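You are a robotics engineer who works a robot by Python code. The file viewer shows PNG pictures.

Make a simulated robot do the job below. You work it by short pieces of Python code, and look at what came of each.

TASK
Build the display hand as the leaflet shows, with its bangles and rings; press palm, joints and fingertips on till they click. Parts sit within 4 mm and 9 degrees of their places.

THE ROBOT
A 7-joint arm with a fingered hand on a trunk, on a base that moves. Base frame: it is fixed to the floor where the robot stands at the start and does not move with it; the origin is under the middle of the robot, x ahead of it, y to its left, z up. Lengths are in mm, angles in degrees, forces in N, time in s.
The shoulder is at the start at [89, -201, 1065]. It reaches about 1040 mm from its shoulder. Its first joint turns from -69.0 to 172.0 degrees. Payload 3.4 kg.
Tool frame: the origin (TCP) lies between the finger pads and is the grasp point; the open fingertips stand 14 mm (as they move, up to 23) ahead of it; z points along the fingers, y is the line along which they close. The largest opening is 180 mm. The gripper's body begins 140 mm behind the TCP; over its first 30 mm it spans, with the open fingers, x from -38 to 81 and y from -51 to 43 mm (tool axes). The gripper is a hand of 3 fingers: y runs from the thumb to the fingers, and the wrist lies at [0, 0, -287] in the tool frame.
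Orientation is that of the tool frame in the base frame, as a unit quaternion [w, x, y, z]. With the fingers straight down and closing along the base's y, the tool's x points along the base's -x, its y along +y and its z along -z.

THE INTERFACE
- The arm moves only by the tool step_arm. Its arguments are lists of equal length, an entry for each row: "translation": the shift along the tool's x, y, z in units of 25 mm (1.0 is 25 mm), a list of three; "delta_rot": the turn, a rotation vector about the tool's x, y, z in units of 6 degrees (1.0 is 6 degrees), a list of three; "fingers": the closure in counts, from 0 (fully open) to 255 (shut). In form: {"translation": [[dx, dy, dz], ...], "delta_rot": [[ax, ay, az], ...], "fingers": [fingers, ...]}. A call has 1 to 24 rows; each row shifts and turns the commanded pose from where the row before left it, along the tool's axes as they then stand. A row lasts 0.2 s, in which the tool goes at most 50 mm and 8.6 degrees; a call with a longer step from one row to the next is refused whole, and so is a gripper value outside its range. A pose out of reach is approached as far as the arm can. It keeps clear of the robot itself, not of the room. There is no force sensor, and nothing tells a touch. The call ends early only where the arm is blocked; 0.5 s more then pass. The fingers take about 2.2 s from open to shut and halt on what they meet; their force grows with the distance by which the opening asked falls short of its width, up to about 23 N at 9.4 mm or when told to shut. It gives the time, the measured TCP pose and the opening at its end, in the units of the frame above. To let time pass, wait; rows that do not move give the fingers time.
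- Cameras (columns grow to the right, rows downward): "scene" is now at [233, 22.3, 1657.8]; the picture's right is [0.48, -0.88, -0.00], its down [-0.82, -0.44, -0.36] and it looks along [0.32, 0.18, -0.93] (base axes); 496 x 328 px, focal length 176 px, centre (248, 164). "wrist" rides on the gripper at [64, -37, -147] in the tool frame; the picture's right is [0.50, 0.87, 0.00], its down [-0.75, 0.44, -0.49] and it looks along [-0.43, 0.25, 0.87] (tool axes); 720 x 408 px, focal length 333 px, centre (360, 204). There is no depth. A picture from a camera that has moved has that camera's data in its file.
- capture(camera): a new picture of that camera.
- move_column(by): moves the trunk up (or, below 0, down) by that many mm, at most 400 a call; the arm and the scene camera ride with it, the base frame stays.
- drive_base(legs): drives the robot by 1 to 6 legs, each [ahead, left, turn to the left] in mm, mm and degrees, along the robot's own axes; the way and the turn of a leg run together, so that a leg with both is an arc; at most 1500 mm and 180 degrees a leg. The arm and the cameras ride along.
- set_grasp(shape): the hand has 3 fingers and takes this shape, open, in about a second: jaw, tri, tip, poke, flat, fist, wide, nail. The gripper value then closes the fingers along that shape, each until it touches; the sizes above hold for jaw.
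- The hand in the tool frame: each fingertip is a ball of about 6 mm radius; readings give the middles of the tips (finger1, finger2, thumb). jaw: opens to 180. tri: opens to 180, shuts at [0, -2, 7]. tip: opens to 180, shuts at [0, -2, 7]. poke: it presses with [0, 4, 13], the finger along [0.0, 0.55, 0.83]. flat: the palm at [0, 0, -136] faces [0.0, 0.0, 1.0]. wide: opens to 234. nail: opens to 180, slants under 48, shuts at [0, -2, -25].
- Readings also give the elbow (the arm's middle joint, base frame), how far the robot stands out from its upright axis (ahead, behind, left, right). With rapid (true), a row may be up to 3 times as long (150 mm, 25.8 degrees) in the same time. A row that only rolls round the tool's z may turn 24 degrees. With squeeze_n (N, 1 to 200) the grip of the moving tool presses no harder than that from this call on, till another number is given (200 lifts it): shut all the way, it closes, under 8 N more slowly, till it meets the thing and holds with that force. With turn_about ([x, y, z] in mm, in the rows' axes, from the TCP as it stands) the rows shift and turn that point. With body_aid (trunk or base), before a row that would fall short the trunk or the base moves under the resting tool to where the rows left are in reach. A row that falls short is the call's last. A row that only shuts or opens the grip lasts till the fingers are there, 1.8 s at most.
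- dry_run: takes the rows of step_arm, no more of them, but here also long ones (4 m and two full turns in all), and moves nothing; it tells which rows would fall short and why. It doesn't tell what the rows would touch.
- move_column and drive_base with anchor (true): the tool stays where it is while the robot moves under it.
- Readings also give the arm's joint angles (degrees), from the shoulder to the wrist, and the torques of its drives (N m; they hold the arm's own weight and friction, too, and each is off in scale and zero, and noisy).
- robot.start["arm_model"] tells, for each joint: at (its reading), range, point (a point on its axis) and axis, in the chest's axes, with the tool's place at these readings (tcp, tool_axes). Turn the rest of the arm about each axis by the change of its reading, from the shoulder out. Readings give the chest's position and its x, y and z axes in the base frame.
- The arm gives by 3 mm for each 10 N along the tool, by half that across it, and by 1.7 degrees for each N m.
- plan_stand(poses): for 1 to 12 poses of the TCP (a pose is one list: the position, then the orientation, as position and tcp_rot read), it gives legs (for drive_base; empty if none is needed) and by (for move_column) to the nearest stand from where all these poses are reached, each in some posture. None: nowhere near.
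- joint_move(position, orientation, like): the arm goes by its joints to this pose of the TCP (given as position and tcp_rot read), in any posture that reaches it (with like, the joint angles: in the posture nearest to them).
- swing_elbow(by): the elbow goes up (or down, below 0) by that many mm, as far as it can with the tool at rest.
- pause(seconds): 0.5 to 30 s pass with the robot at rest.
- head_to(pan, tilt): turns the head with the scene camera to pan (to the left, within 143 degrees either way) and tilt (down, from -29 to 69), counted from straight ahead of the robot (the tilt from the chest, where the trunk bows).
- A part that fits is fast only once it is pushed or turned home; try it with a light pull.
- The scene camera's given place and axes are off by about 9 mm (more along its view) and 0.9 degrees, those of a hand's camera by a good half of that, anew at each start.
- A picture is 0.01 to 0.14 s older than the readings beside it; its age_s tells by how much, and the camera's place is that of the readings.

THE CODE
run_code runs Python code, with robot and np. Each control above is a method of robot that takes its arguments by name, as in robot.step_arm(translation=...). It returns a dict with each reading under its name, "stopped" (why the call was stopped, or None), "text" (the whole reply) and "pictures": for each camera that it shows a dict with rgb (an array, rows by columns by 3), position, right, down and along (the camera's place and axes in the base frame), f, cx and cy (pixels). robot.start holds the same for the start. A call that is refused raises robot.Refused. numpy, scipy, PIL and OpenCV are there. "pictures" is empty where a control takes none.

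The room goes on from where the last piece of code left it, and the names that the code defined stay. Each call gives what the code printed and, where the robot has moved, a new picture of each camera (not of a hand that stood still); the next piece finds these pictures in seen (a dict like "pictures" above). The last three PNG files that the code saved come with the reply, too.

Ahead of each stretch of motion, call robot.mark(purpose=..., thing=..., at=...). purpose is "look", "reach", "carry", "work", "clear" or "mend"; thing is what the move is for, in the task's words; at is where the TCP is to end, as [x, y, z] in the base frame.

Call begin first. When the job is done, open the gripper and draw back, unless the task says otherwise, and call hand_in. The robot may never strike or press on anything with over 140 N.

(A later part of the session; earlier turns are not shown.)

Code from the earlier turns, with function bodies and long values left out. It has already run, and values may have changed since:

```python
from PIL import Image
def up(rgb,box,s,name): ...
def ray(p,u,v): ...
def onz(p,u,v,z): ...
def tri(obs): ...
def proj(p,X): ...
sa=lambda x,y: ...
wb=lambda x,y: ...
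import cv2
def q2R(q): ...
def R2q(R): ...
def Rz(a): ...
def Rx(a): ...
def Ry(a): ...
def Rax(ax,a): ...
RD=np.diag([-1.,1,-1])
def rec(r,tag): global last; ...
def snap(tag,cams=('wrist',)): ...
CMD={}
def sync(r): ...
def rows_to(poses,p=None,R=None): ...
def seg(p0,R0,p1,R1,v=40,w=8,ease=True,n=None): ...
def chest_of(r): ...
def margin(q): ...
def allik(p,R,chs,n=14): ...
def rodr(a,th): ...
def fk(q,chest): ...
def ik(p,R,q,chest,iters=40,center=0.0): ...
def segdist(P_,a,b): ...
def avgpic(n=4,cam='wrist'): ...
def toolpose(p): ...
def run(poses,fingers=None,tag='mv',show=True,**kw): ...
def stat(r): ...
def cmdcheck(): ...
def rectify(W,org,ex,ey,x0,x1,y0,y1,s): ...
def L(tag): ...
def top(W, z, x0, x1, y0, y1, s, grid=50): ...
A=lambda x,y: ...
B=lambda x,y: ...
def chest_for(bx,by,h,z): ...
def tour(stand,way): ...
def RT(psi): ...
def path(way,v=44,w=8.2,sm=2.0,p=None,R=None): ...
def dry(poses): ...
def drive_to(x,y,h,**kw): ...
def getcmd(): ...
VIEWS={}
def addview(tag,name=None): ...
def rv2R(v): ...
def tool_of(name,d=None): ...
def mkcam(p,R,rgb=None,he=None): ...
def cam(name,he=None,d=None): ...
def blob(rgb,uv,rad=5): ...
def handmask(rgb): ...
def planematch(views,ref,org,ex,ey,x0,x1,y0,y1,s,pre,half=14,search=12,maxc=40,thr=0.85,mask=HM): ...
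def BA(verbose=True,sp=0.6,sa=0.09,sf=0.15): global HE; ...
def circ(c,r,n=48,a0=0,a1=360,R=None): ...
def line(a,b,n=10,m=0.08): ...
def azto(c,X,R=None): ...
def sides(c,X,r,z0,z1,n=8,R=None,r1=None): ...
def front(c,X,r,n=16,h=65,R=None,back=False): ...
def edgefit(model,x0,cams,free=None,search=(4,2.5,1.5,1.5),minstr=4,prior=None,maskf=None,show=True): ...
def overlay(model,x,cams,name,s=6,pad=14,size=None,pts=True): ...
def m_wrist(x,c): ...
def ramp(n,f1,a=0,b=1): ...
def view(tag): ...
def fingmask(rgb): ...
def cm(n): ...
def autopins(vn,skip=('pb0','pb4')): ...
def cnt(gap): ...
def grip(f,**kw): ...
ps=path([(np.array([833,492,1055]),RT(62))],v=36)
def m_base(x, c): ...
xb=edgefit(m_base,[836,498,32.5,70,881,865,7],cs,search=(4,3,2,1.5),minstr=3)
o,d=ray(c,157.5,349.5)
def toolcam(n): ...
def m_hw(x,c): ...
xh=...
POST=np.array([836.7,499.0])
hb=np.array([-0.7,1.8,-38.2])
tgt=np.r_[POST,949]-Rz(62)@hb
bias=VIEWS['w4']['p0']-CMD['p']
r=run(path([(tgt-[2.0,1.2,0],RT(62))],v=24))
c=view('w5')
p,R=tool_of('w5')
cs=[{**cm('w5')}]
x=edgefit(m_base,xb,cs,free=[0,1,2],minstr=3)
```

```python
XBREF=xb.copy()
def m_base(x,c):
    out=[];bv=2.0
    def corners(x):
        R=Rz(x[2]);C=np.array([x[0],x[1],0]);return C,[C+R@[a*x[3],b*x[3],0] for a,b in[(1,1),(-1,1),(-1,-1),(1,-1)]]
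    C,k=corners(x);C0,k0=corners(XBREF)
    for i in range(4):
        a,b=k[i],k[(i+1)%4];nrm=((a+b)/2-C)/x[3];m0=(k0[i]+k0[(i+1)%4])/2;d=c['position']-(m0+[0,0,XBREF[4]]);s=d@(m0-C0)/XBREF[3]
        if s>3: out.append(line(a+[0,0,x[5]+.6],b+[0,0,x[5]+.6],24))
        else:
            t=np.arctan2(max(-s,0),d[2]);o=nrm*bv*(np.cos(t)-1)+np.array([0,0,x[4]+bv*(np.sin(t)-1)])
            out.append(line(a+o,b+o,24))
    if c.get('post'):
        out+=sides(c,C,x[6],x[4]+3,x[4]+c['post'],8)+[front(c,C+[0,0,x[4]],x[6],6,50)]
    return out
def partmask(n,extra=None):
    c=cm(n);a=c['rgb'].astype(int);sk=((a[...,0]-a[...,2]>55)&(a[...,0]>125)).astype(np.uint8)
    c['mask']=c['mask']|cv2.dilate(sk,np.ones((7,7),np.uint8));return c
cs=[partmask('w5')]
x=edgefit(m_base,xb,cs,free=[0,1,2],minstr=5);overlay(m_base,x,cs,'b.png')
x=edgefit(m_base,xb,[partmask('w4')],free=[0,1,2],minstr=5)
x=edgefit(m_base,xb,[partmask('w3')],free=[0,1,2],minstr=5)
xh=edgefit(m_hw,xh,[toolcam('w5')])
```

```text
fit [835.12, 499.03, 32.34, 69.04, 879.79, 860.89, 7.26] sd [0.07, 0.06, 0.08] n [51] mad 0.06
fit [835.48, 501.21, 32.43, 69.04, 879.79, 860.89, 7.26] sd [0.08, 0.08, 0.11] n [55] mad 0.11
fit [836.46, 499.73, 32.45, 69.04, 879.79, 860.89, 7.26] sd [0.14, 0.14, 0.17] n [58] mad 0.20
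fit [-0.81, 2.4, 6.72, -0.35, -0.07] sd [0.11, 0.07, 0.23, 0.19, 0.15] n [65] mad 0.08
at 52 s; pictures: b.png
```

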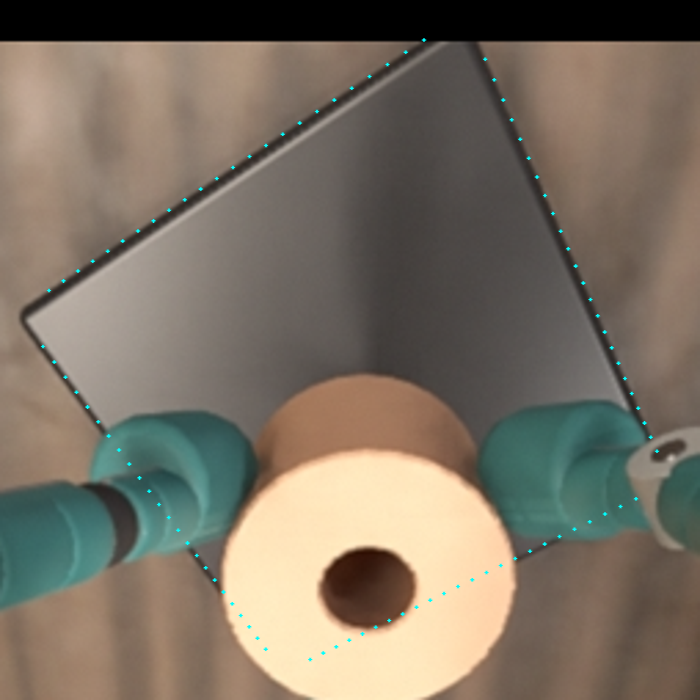

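```python
p=CMD['p']+[1.2,1.2,0]
r=run([(p+[0,0,-2],RT(62)),(p+[0,0,-5],RT(62)),(p+[0,0,-9],RT(62)),(p+[0,0,-14],RT(62)),(p+[0,0,-18],RT(62))]);print(r['fingertips'],r['joint torques'],L('w5')['tq'])
c=view('w6')
p,R=tool_of('w6');print(p-CMD['p'])
xh=edgefit(m_hw,xh,[toolcam('w6')])
x=edgefit(m_base,xb,[partmask('w6')],free=[0,1,2],minstr=5)
```

```text
t 53.9 pos [837.9, 499.3, 969.2] err [0.1 0.5 0. ] ang [0.1 0.1 0. ] gap 46.3 q [83.1, 59.3, -85.9, 55.8, -92.1, 85.8, 71.3] chest [63.3, 406.3, 1314.0]
[[25.7, 17.4, 7.0], [-24.9, 16.9, 7.2], [0.0, -25.7, 7.3]] [18.86, 3.38, 9.01, -0.36, 0.88, 0.52, 0.1] [19.81, 3.12, 9.96, -0.36, 0.98, -0.1, 0.09]
[ 0.4  0.6 -0.2]
fit [-0.96, 2.59, 7.04, -0.51, -0.41] sd [0.1, 0.08, 0.22, 0.19, 0.16] n [66] mad 0.08
fit [836.02, 499.31, 32.4, 69.04, 879.79, 860.89, 7.26] sd [0.06, 0.06, 0.07] n [59] mad 0.08
at 54 s; pictures: scene, wrist
```

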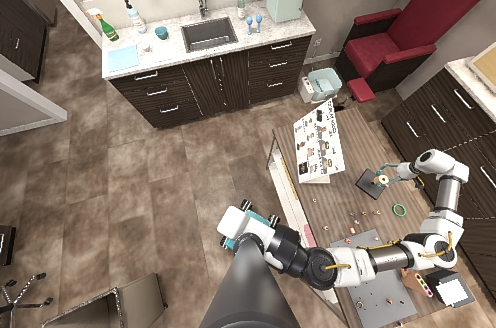

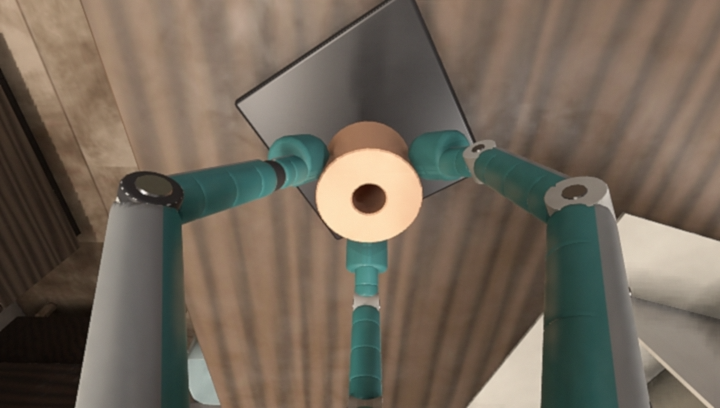

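```python
r=run(path([(np.r_[CMD['p'][:2],926],RT(62),14),(np.r_[CMD['p'][:2],918.5],RT(62),5)]));print(r['fingertips'],r['joint torques'])
c=view('w7')
p,R=tool_of('w7');print(p-CMD['p'])
xh=edgefit(m_hw,xh,[toolcam('w7')])
x=edgefit(m_base,xb,[partmask('w7')],free=[0,1,2],minstr=5)
up(c['rgb'],(280,100,460,280),6,'a.png')
```

```text
t 55.6 pos [838.0, 498.4, 918.5] err [ 0.2 -0.4  0. ] ang [0.1 0.1 0. ] gap 46.4 q [78.4, 58.1, -86.0, 53.9, -91.6, 80.9, 70.4] chest [63.3, 406.4, 1314.0]
[[24.8, 17.2, 6.0], [-25.2, 15.9, 7.7], [0.0, -25.7, 7.3]] [18.39, 5.71, 8.31, -0.83, 0.75, 0.74, 0.08]
[-0.8 -0.6  1.1]
fit [-0.38, 2.35, 7.21, -0.22, -0.12] sd [0.11, 0.09, 0.24, 0.2, 0.17] n [59] mad 0.10
fit [835.19, 498.49, 32.35, 69.04, 879.79, 860.89, 7.26] sd [0.05, 0.05, 0.07] n [71] mad 0.13
at 56 s; pictures: scene, wrist, a.png
```

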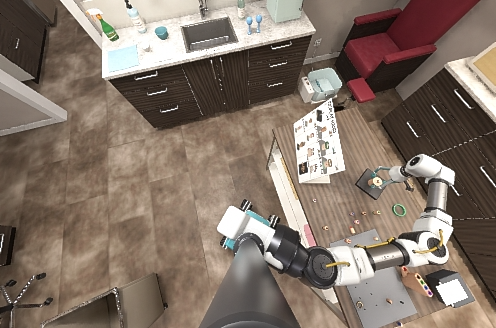

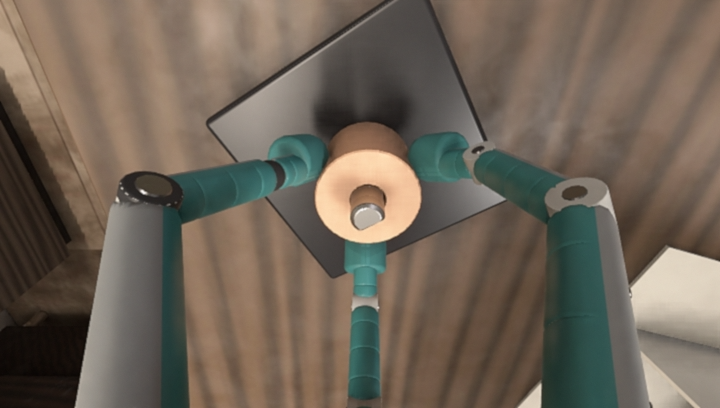

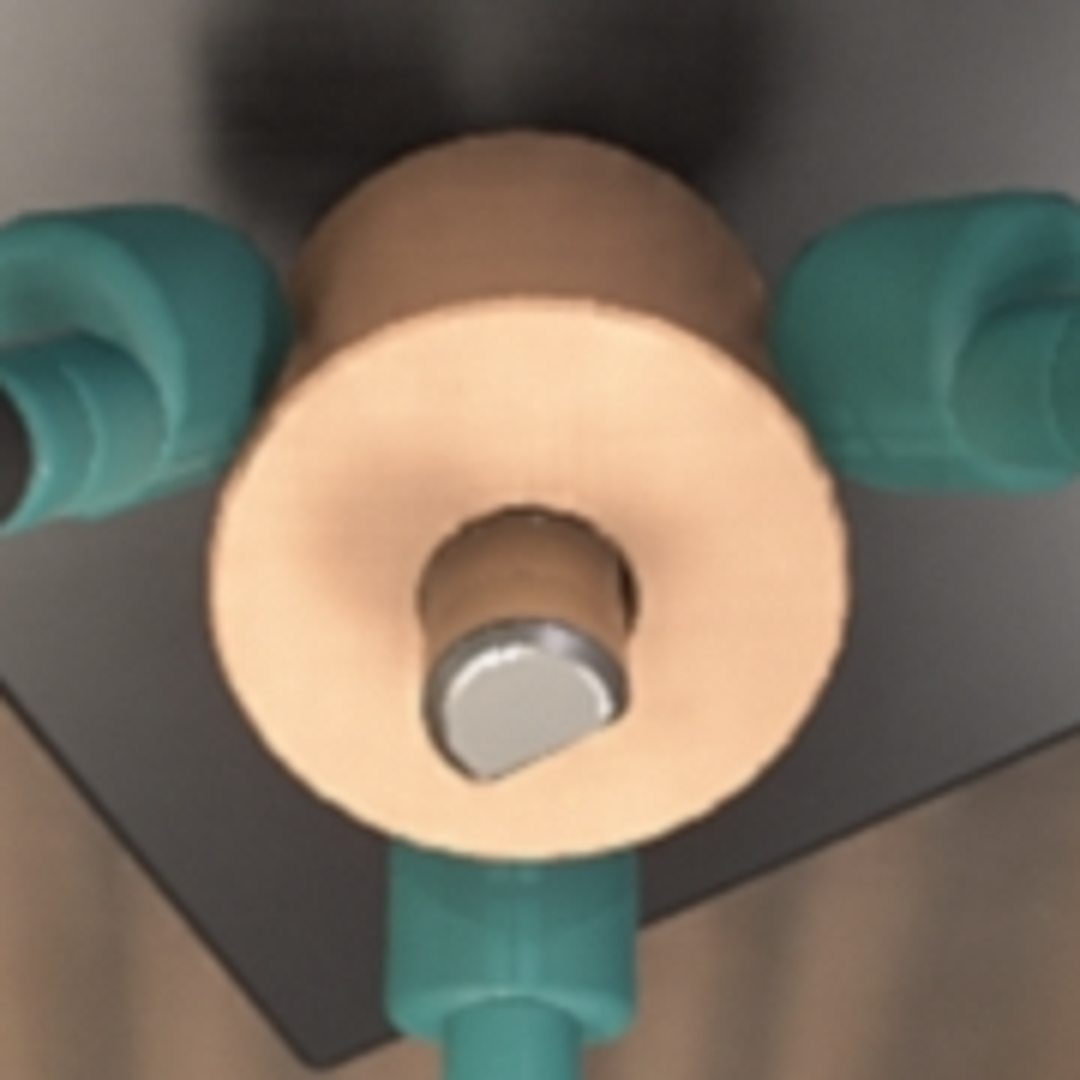

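```python
def m_ring(x,c):
    # x: cx,cy,ztop,ro,ri,zbot
    X=np.array([x[0],x[1],0.])
    return [front(c,X+[0,0,x[2]-.4],x[3]-.3,20,80,back=True),front(c,X+[0,0,x[5]+.4],x[3]-.3,16,70),front(c,X+[0,0,x[2]-.4],x[4]+.3,14,60),front(c,X+[0,0,x[5]+.4],x[4]+.3,10,45,back=True)]
for nm,x0 in (('bg',[912,320,874,34,28,863]),('bo',[891,133,871,32.5,28,863])):
    cs=[cm('y400'),cm('start')]
    x=edgefit(m_ring,x0,cs,free=[0,1,2,3,4],search=(6,4,2,1.5));overlay(m_ring,x,cs,nm+'.png');globals()['x'+nm]=x
```

```text
fit [920.67, 319.25, 870.87, 26.48, 34.62, 863.0] sd [0.77, 0.44, 0.9, 0.58, 0.7] n [59, 28] mad 0.31
fit [900.33, 129.22, 863.95, 30.42, 30.02, 863.0] sd [1.16, 0.37, 1.57, 0.92, 0.79] n [47, 0] mad 0.16
at 56 s; pictures: bg.png, bo.png
```

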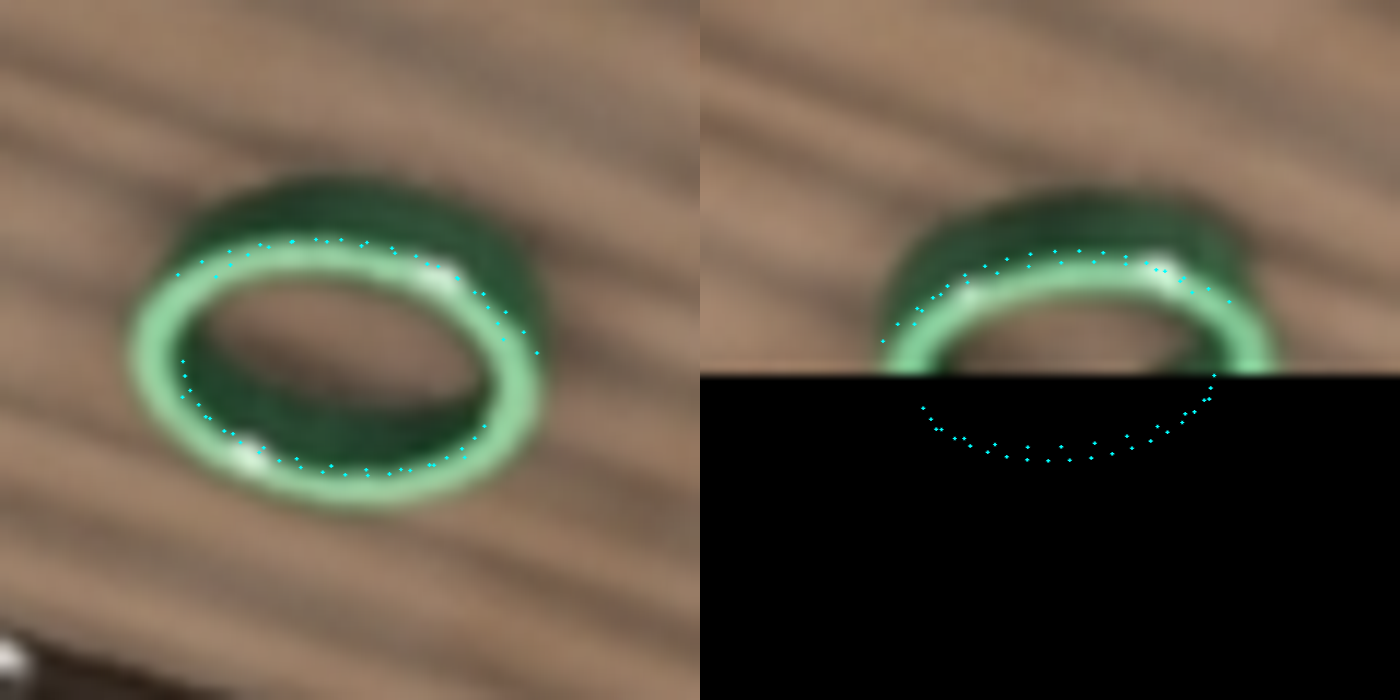

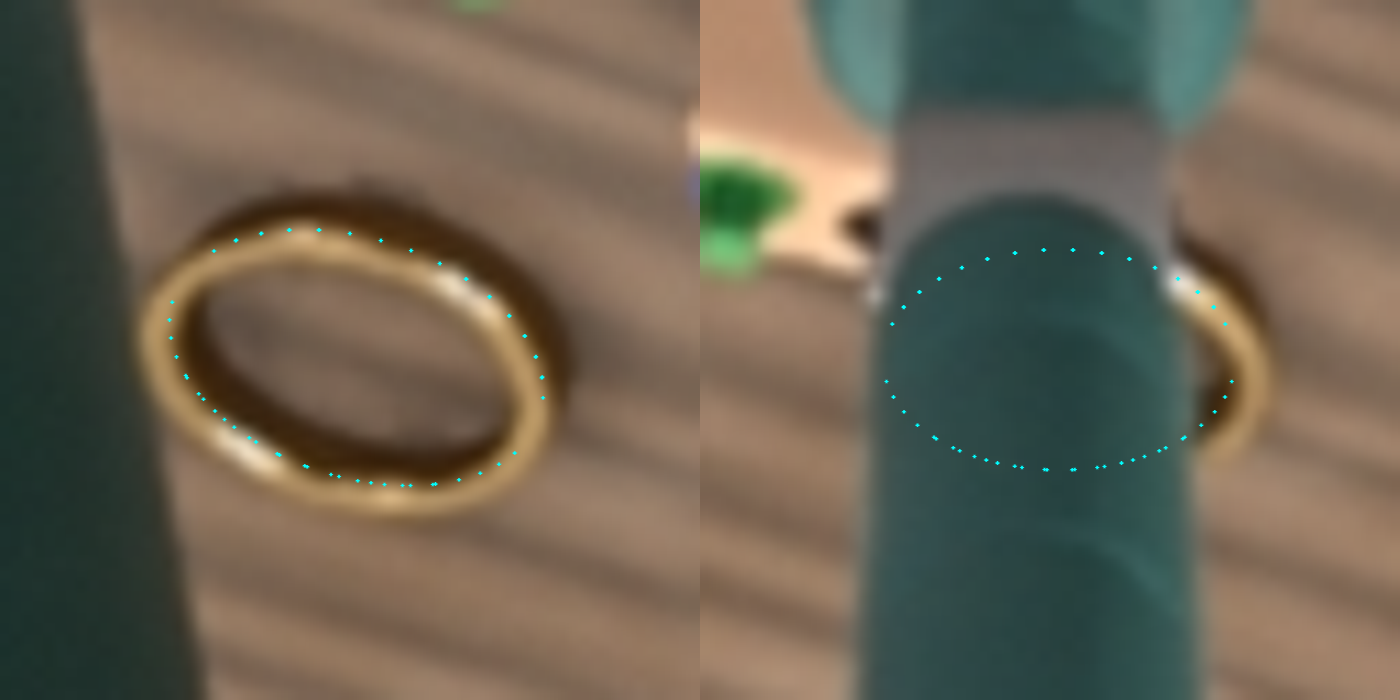

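```python
robot.mark(purpose='clear',thing='wrist part',at=[837,498,985])
r=grip(cnt(72))
p=CMD['p']
ps=path([(p+[0,0,68],RT(62),30)]);r=run(ps,ramp(len(ps),cnt(92)),show=False)
c=view('w8')
robot.mark(purpose='reach',thing='green bangle',at=[908,319,878])
ps=path([(np.array([875,400,985]),RT(75)),(np.array([908,319,935]),RT(90))]);print(dry(ps+[(np.array([908,319,878]),RT(90))]))
r=run(ps);c=view('bg1')
up(cam('w8')['rgb'],(280,60,460,240),6,'a.png')
```

```text
t 56.9 pos [836.9, 497.6, 920.8] err [-0.9 -1.2  2.3] ang [-0.1  0.1  0. ] gap 72.4 q [78.4, 58.1, -86.1, 53.8, -91.6, 81.0, 70.4] chest [63.0, 406.1, 1314.0]
tips [[35.4, 22.7, 6.5], [-37.2, 21.9, 7.1], [-0.1, -41.6, 7.1]]
every row is in reach
t 60.4 pos [906.1, 317.7, 935.5] err [-1.9 -1.3  0.5] ang [ 0.   0.2 -0.2] gap 91.3 q [78.2, 68.9, -85.7, 42.6, -87.8, 81.7, 20.5] chest [62.9, 404.0, 1312.5]
at 60 s; pictures: scene, wrist, a.png
```

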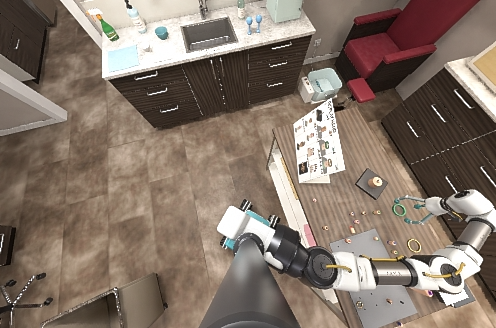

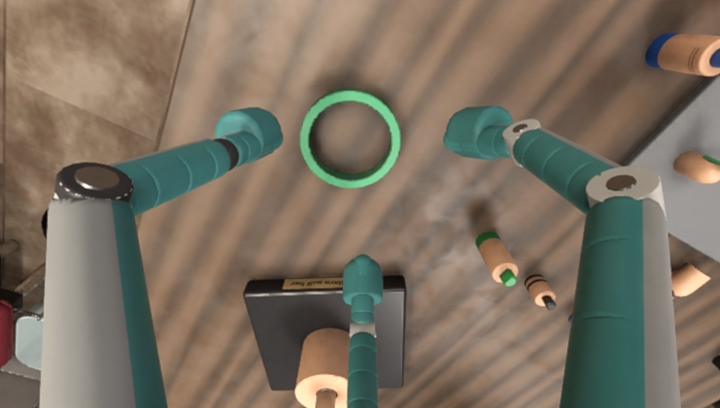

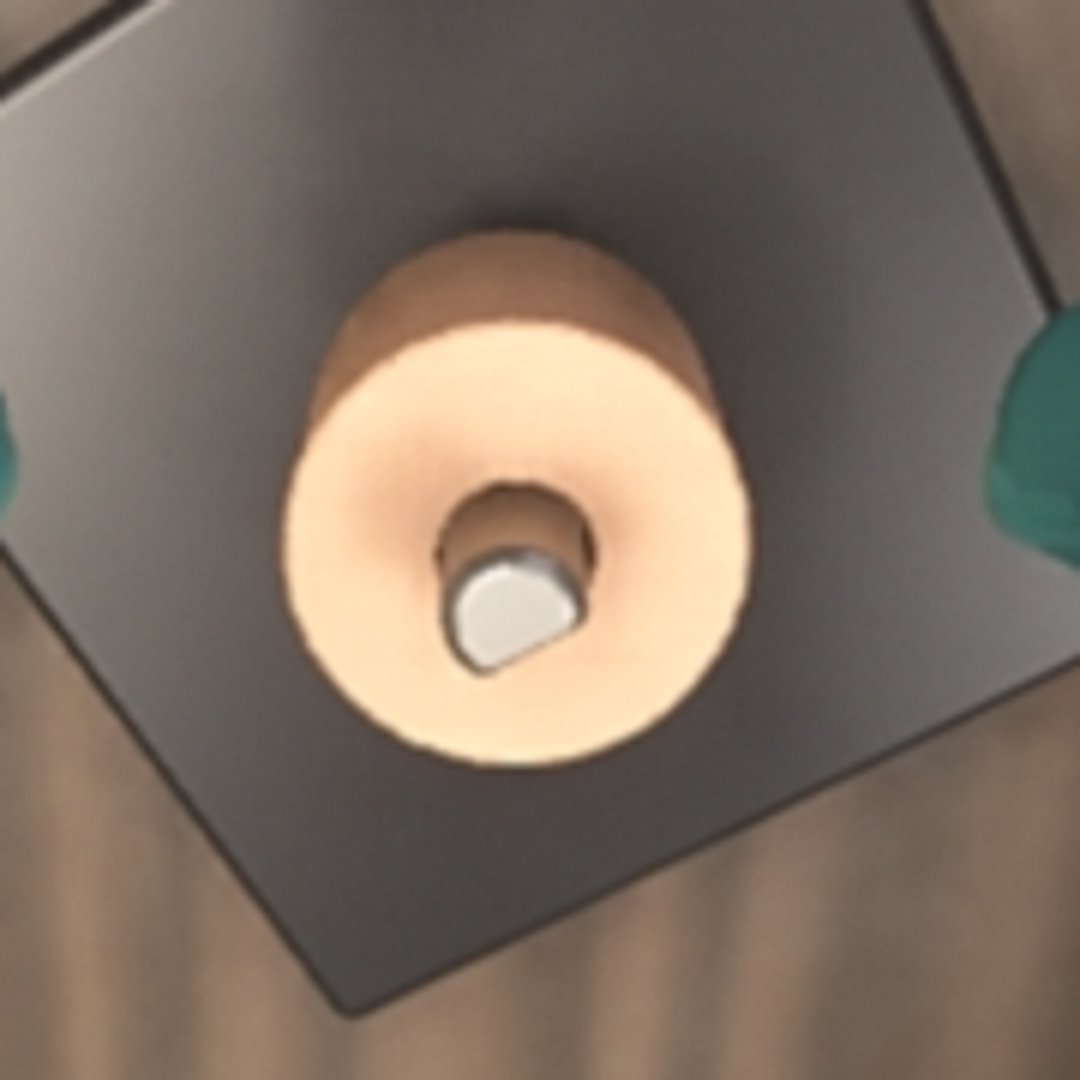

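```python
def m_ring(x,c):
    X=np.array([x[0],x[1],0.])
    return [circ(X+[0,0,x[2]],x[3],36),circ(X+[0,0,x[2]],x[4],36),front(c,X+[0,0,x[5]+.4],x[4],10,35,back=True)]+([front(c,X+[0,0,x[5]+.4],x[3],10,45)] if azto(c,X)[1]>200 else [])
X,_=tri([(cam('bg1'),350,139),(cam('y400'),258.7,357.3)]);print(X,_)
cs=[cm('bg1'),cm('y400'),cm('start')]
xbg=edgefit(m_ring,[*X,34,28,862],cs,search=(2.5,2,1.5,1.5));overlay(m_ring,xbg,cs,'a.png')
def m_w2(x,c):
    X=np.array([x[0],x[1],0]);return [circ(X+[0,0,x[2]],25.95,40),front(c,X+[0,0,x[2]-45],25.95,16,55)]
for n in('w7','w8','bg1'): x=edgefit(m_w2,[836,499,925],[cm(n)])
x=edgefit(m_w2,[836,499,925],[cm(n) for n in('w7','w8','bg1')]);overlay(m_w2,x,[cm(n) for n in('w7','w8','bg1')],'b.png')
for n in('w8','bg1'): x=edgefit(m_base,xb,[partmask(n)],free=[0,1,2],minstr=5)
```

```text
[916.2 316.9 869.8] [0.5, 0.5]
fit [915.1, 318.78, 872.87, 33.38, 27.56, 859.82] sd [0.06, 0.09, 0.22, 0.07, 0.06, 0.24] n [81, 81, 33] mad 0.21
fit [834.84, 498.97, 926.92] sd [0.06, 0.1, 0.22] n [46] mad 0.10
fit [835.87, 499.47, 926.84] sd [0.07, 0.13, 0.38] n [56] mad 0.10
fit [834.62, 501.47, 923.3] sd [0.33, 0.92, 0.71] n [32] mad 0.11
fit [835.42, 499.95, 924.69] sd [0.09, 0.09, 0.17] n [38, 56, 31] mad 0.33
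fit [835.29, 500.48, 32.14, 69.04, 879.79, 860.89, 7.26] sd [0.11, 0.12, 0.14] n [76] mad 0.28
fit [835.03, 500.01, 32.63, 69.04, 879.79, 860.89, 7.26] sd [0.14, 0.19, 0.12] n [60] mad 0.19
at 60 s; pictures: a.png, b.png
```

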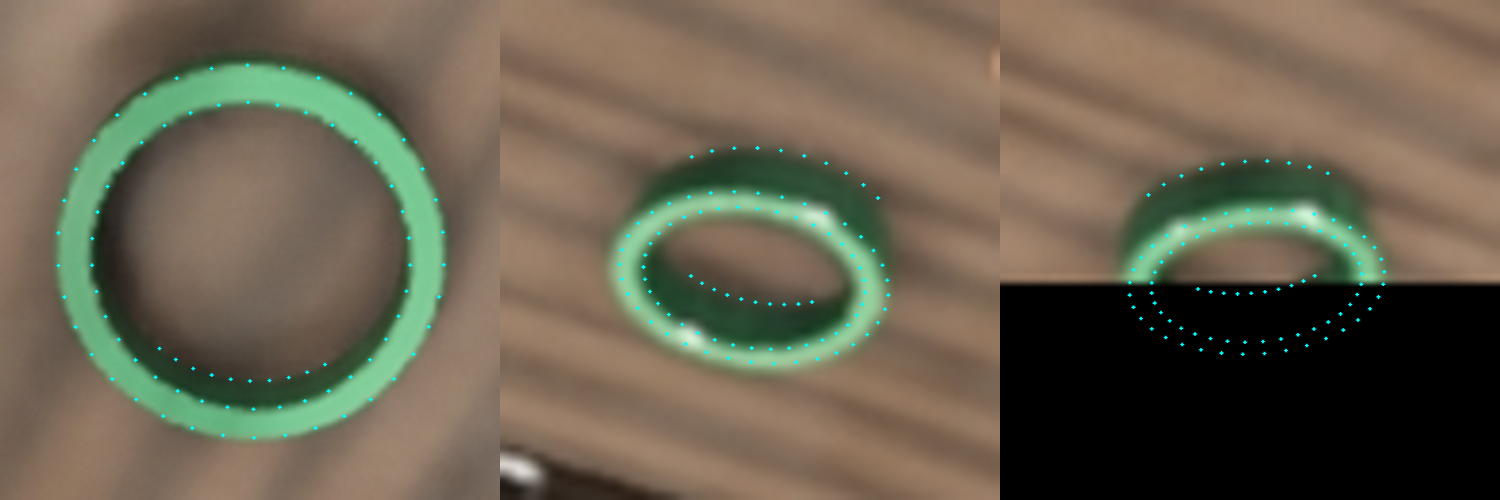

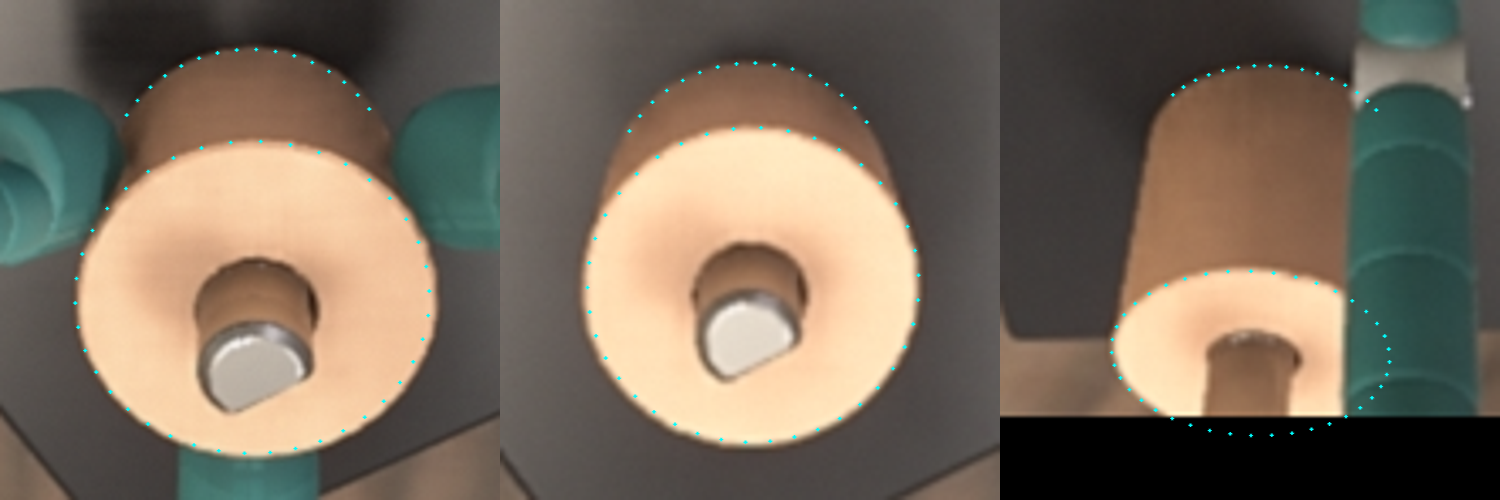

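```python
print(VIEWS['bg1']['p0']-CMD['p'])
_rec=rec
def rec(r,tag):
    e=_rec(r,tag);e['cmd']=(CMD['p'].copy(),CMD['R'].copy());return e
ps=path([(np.array([916,319.3,890]),RT(90),24),(np.array([916,319.3,877]),RT(90),10)])
r=run(ps,ramp(len(ps),cnt(80)));print(r['fingertips'])
r=grip(255,squeeze_n=10)
c=view('bg2')
def m_hr(x,c):
    R=rv2R([x[3],x[4],0]);X=np.array(x[:3]);return [circ(X,RING[0],36,R=R),circ(X,RING[1],36,R=R)]
RING=(33.4,27.6)
xh=edgefit(m_hr,[0,2,-4,0,0],[toolcam('bg2')],search=(5,3,1.5,1.5));overlay(m_hr,xh,[toolcam('bg2')],'a.png',pad=30)
```

```text
[-2.3 -1.   1. ]
t 62.0 pos [915.0, 318.4, 877.9] err [-1.  -0.9  0.9] ang [-0.2  0.3  0. ] gap 74.3 q [71.7, 63.8, -85.1, 33.3, -84.6, 76.4, 15.3] chest [63.0, 404.1, 1312.5]
[[37.0, 21.2, 7.5], [-37.4, 21.3, 6.5], [-0.3, -43.8, 7.3]]
t 63.5 pos [915.2, 318.4, 878.1] err [-0.8 -0.9  1.1] ang [-0.2  0.2  0. ] gap 61.1 q [71.7, 63.8, -85.1, 33.4, -84.6, 76.4, 15.4] chest [62.9, 404.2, 1312.5]
tips [[31.7, 18.8, 6.7], [-30.9, 19.9, 7.0], [0.1, -35.1, 7.1]]
fit [0.52, 1.3, -4.79, 0.04, -0.72] sd [0.17, 0.1, 0.39, 0.48, 0.45] n [62] mad 0.18
at 63 s; pictures: scene, wrist, a.png
```

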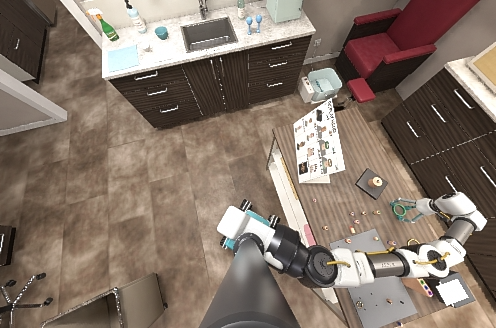

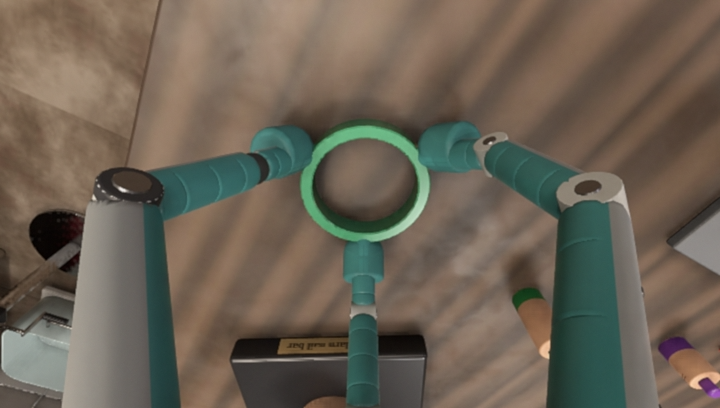

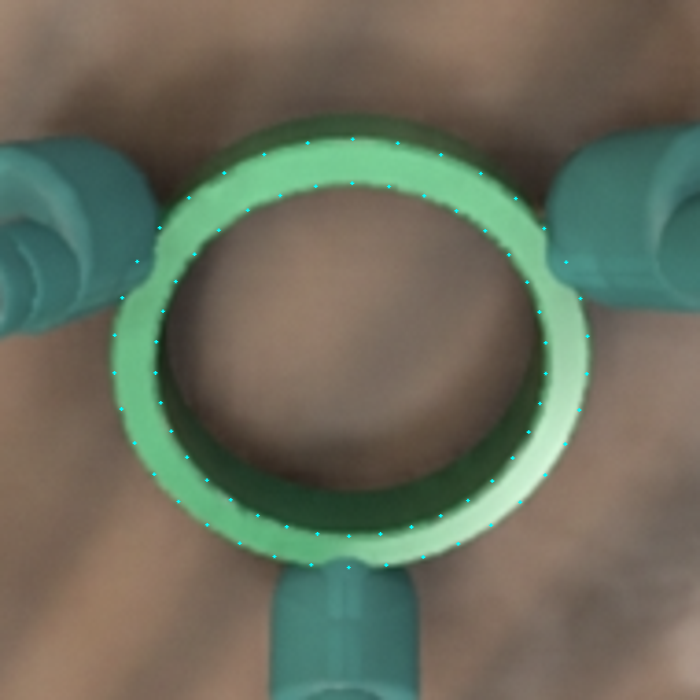

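```python
robot.mark(purpose='carry',thing='green bangle',at=[836,498,898])
POST=np.array([835.6,499.3])
p=CMD['p'];hb=np.array([0.5,1.3,0])
t=np.r_[POST,968]-Rz(62)@hb
ps=path([(p+[0,0,25],RT(90),16),(np.array([895,365,975]),RT(82)),(t+[0,0,6],RT(62)),(t,RT(62))]);print(dry(ps))
r=run(ps);print(r['fingertips']);c=view('bg3')
xh=edgefit(m_hr,xh,[toolcam('bg3')],search=(3,2,1.5,1.5));overlay(m_hr,xh,[toolcam('bg3')],'a.png',pad=30)
```

```text
every row is in reach
t 66.1 pos [835.8, 499.9, 968.0] err [-0.7  1.7 -0. ] ang [0.3 0.  0. ] gap 61.1 q [83.5, 59.6, -87.2, 56.6, -91.2, 85.1, 71.8] chest [62.7, 406.2, 1314.2]
[[31.7, 18.8, 6.7], [-30.9, 19.9, 7.0], [0.1, -35.1, 7.1]]
fit [0.36, 1.2, -4.19, -0.77, -0.15] sd [0.2, 0.14, 0.49, 0.53, 0.48] n [62] mad 0.20
at 66 s; pictures: scene, wrist, a.png
```

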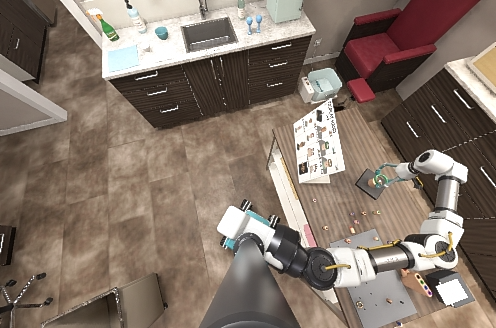

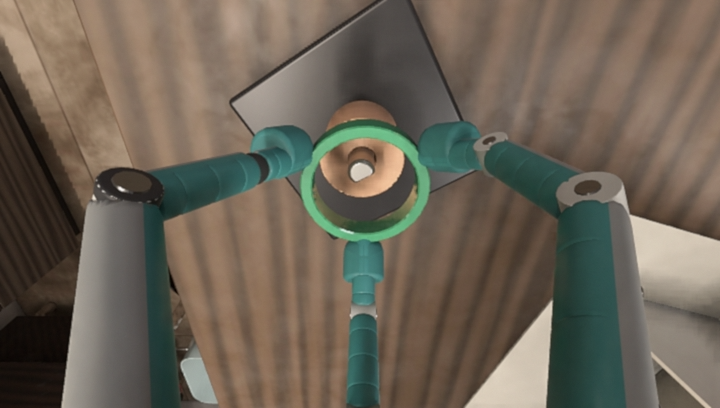

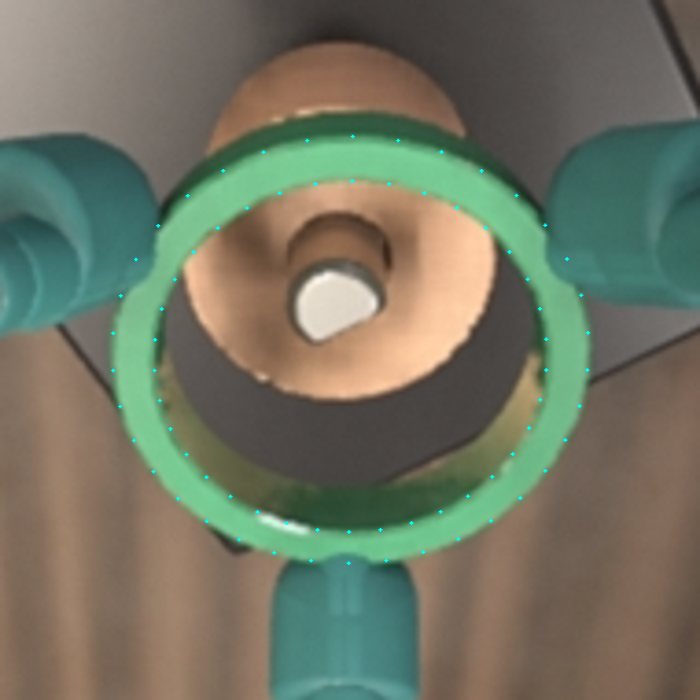

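```python
def m_w3(x,c):
    X=np.array([x[0],x[1],0]);return [front(c,X+[0,0,x[2]],25.95,30,95,back=True),front(c,X+[0,0,x[2]-45],25.95,16,55)]
def rel(n,hb):
    p,R=tool_of(n);return p+R@RD@np.array(hb)
x=edgefit(m_w3,[835.6,499.3,925.5],[cm('bg3')],search=(2.5,2,1.5));overlay(m_w3,x,[cm('bg3')],'a.png')
x2=edgefit(m_w3,[835.6,499.3,925.5],[cm('bg3')],free=[0,1],search=(2.5,2,1.5))
print('ring centre',rel('bg3',[0.4,1.2,-16.5]),tool_of('bg3')[0]-CMD['p'])
```

```text
fit [836.39, 499.39, 926.69] sd [0.07, 0.15, 0.33] n [45] mad 0.08
fit [836.34, 499.91, 925.5] sd [0.1, 0.11] n [45] mad 0.23
ring centre [834.6 500.6 951.9] [-1.   1.3  0.4]
at 66 s; pictures: a.png
```

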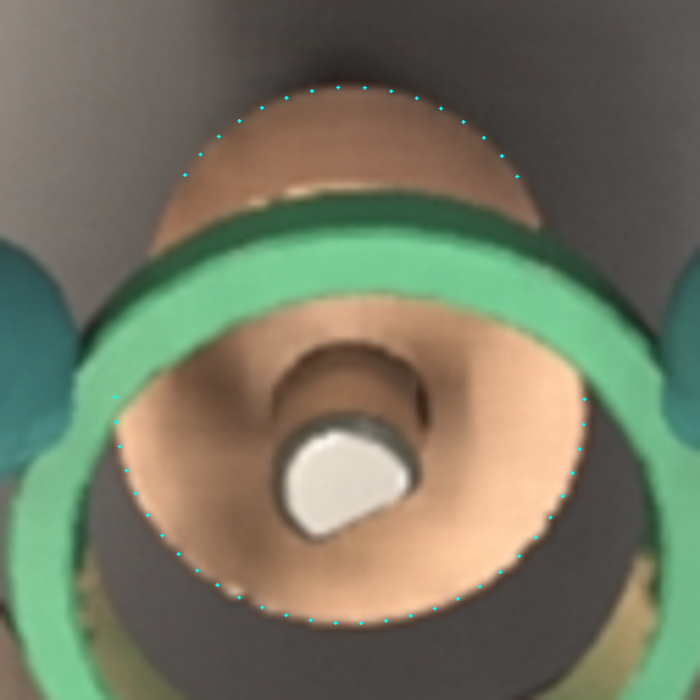

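```python
r=run(path([(CMD['p']+[1.1,-0.3,-21],RT(62))],v=10));c=view('bg4')
def m_w4(x,c):
    X=np.array([x[0],x[1],0]);return [front(c,X+[0,0,x[2]],25.95,30,80,back=True),front(c,X+[0,0,x[2]-45],25.95,16,35)]
x=edgefit(m_w4,[836,499.5,926.5],[cm('bg4')],search=(2.5,2,1.5));overlay(m_w4,x,[cm('bg4')],'a.png',pad=30)
xh=edgefit(m_hr,xh,[toolcam('bg4')],search=(2,1.5,1.5))
print('ring centre',rel('bg4',[xh[0],xh[1],-16.5]),tool_of('bg4')[0]-CMD['p'])
```

```text
t 67.5 pos [837.7, 497.1, 946.4] err [ 0.1 -0.8 -0.6] ang [0.1 0.2 0. ] gap 61.1 q [81.7, 59.0, -87.3, 55.2, -91.0, 83.2, 70.9] chest [62.9, 406.2, 1314.2]
fit [836.13, 499.63, 924.41] sd [0.14, 0.17, 0.39] n [46] mad 0.23
fit [0.23, 1.06, -3.75, -0.96, -0.25] sd [0.18, 0.12, 0.44, 0.5, 0.51] n [61] mad 0.22
ring centre [836.6 498.  930.7] [-0.1 -0.6  0.2]
at 67 s; pictures: scene, wrist, a.png
```

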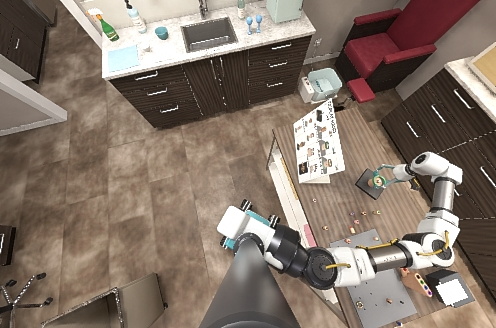

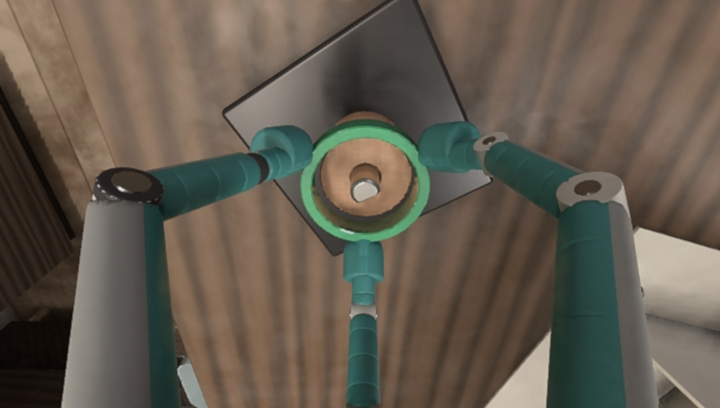

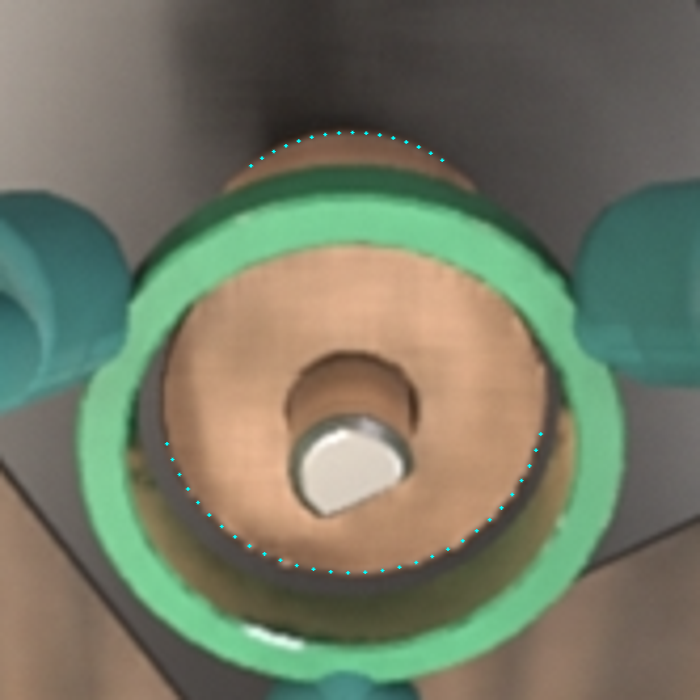

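```python
p=CMD['p']+[-0.4,1.0,0]
r=run([(np.r_[p[:2],z],RT(62)) for z in (946,943,939,934,926,916,907,901,898,897)]);print(r['fingertips']);c=view('bg5')
xh=edgefit(m_hr,xh,[toolcam('bg5')],search=(3,2,1.5,1.5));overlay(m_hr,xh,[toolcam('bg5')],'a.png',pad=30)
```

```text
t 69.7 pos [836.7, 497.9, 899.3] err [-0.5 -1.   2.3] ang [0.1 0.2 0. ] gap 60.9 q [77.0, 57.3, -87.4, 52.6, -90.5, 78.5, 70.0] chest [62.8, 406.3, 1314.2]
[[31.7, 18.8, 6.7], [-32.0, 18.0, 7.0], [0.1, -35.1, 7.1]]
fit [-0.3, 0.75, -3.0, -1.8, 1.35] sd [0.15, 0.1, 0.4, 0.46, 0.53] n [47] mad 0.09
at 70 s; pictures: scene, wrist, a.png
```

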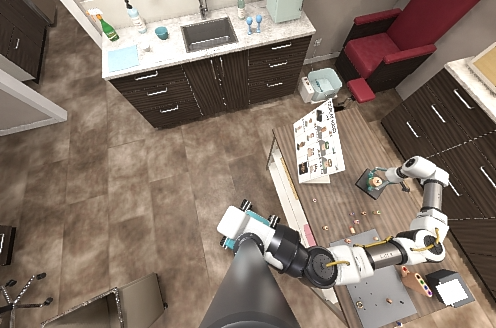

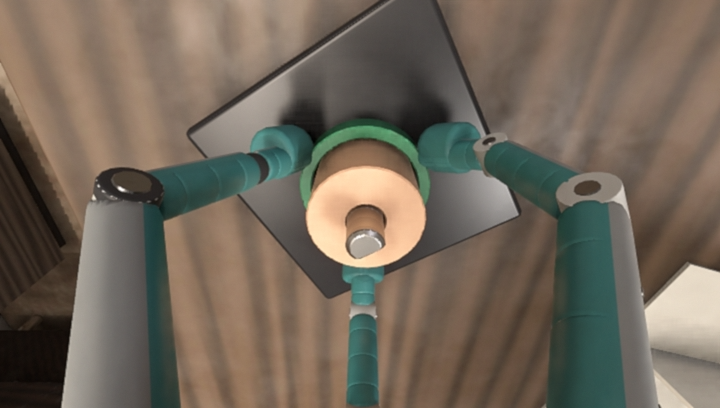

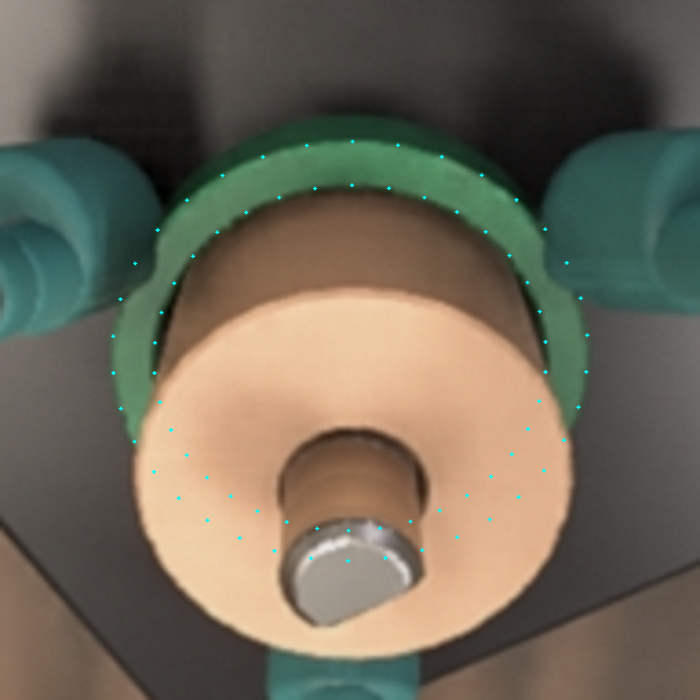

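```python
robot.mark(purpose='clear',thing='green bangle',at=[837,498,975])
r=grip(cnt(90))
p=CMD['p']
r=run(path([(p+[0,0,78],RT(62),30)]),show=False);c=view('bg6')
robot.mark(purpose='reach',thing='gold bangle',at=[891,132,876])
ps=path([(np.array([875,250,975]),RT(85)),(np.array([891,132,935]),RT(100))]);print(dry(ps+[(np.array([891,132,876]),RT(100))]))
r=run(ps);c=view('bo1')
up(cam('bg6')['rgb'],(280,60,460,240),6,'a.png')
```

```text
t 71.1 pos [836.5, 498.3, 898.8] err [-0.7 -0.6  1.8] ang [0.1 0.2 0. ] gap 89.3 q [76.9, 57.3, -87.4, 52.6, -90.5, 78.4, 70.0] chest [62.7, 406.3, 1314.2]
tips [[43.9, 26.8, 7.5], [-43.9, 25.8, 6.9], [-0.3, -50.5, 6.5]]
every row is in reach
t 75.3 pos [891.8, 130.3, 936.5] err [ 0.8 -1.7  1.5] ang [ 0.3 -0.2  0.2] gap 89.4 q [70.4, 84.2, -84.3, 42.5, -80.7, 78.3, -6.0] chest [63.5, 403.3, 1314.7]
at 75 s; pictures: scene, wrist, a.png
```

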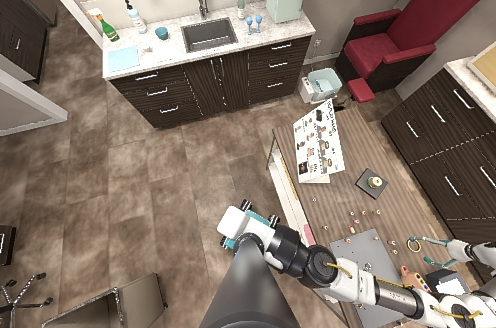

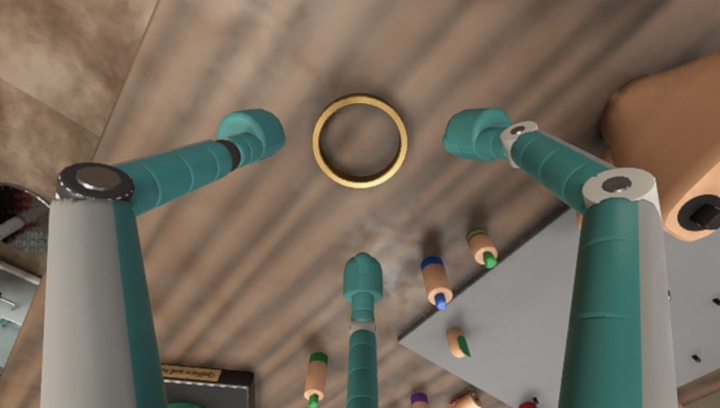

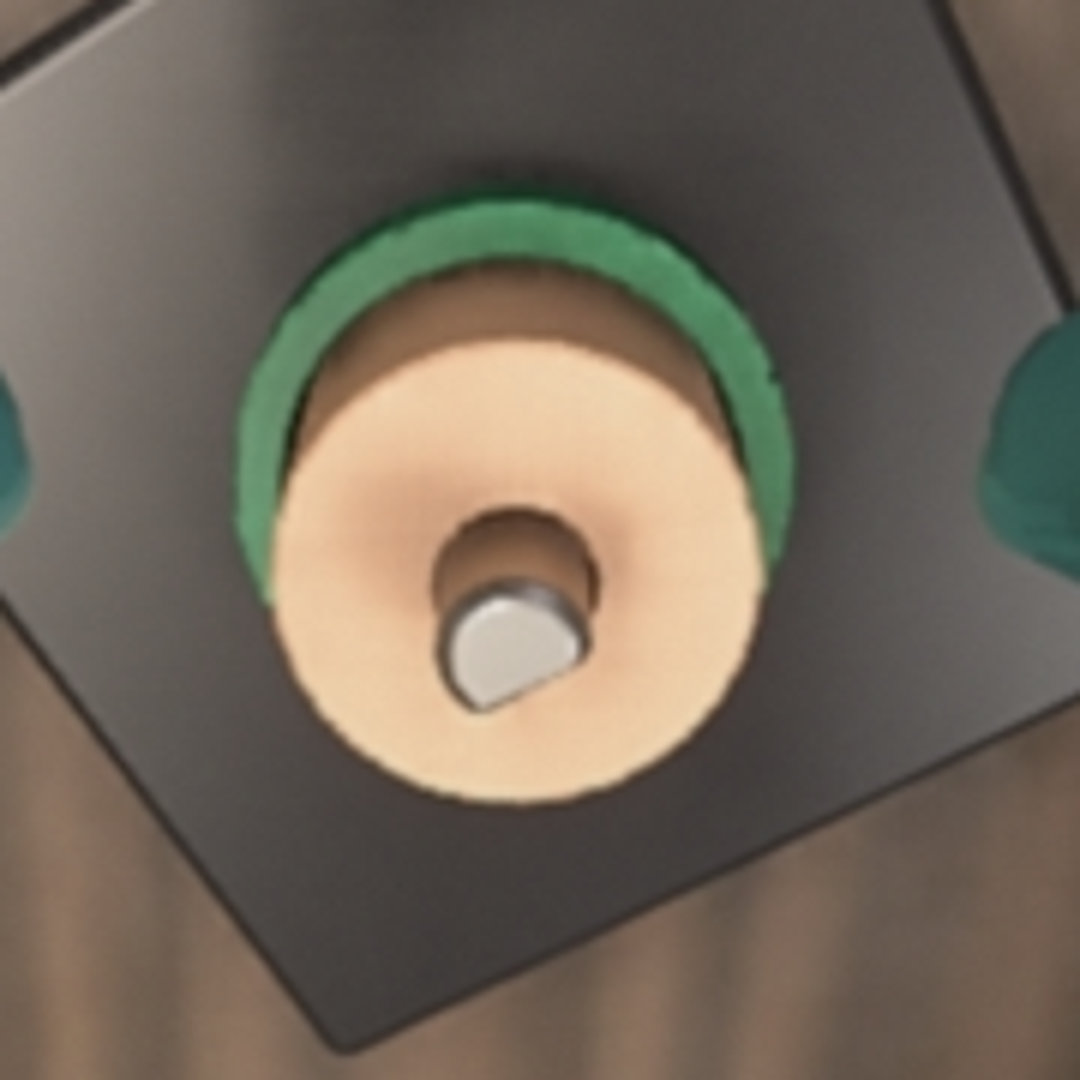

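```python
X,_=tri([(cam('bo1'),360,141),(cam('y400'),166.5,316)]);print(X,_)
cs=[cm('bo1'),cm('y400')]
xbo=edgefit(m_ring,[*X,32,28,861],cs,search=(2.5,2,1.5,1.5));overlay(m_ring,xbo,cs,'a.png')
print(VIEWS['bo1']['p0']-CMD['p'])
def crop(n,box,s): return np.array(Image.fromarray(VIEWS[n]['rgb']).crop(box).resize((int((box[2]-box[0])*s),int((box[3]-box[1])*s)),Image.BICUBIC))
Image.fromarray(np.hstack([crop('start',(290,290,390,390),6),crop('stand',(620,0,720,100),6)])).save('b.png')
X,_=tri([(cam('start'),307.7,356.5),(cam('stand'),709,33)]);print(X,_)
print(onz(cam('bo1'),703,212,X[2]-8))
```

```text
[896.3 129.6 866.7] [0.2, 0.2]
fit [895.73, 129.76, 866.86, 30.25, 29.94, 858.26] sd [0.13, 0.11, 0.2, 0.15, 0.1, 0.23] n [61, 71] mad 0.24
[ 1.2 -1.5  1.4]
[788.3 -39.  956.7] [1.3, 1.3]
[767.2  29.1 948.7]
at 75 s; pictures: a.png, b.png
```

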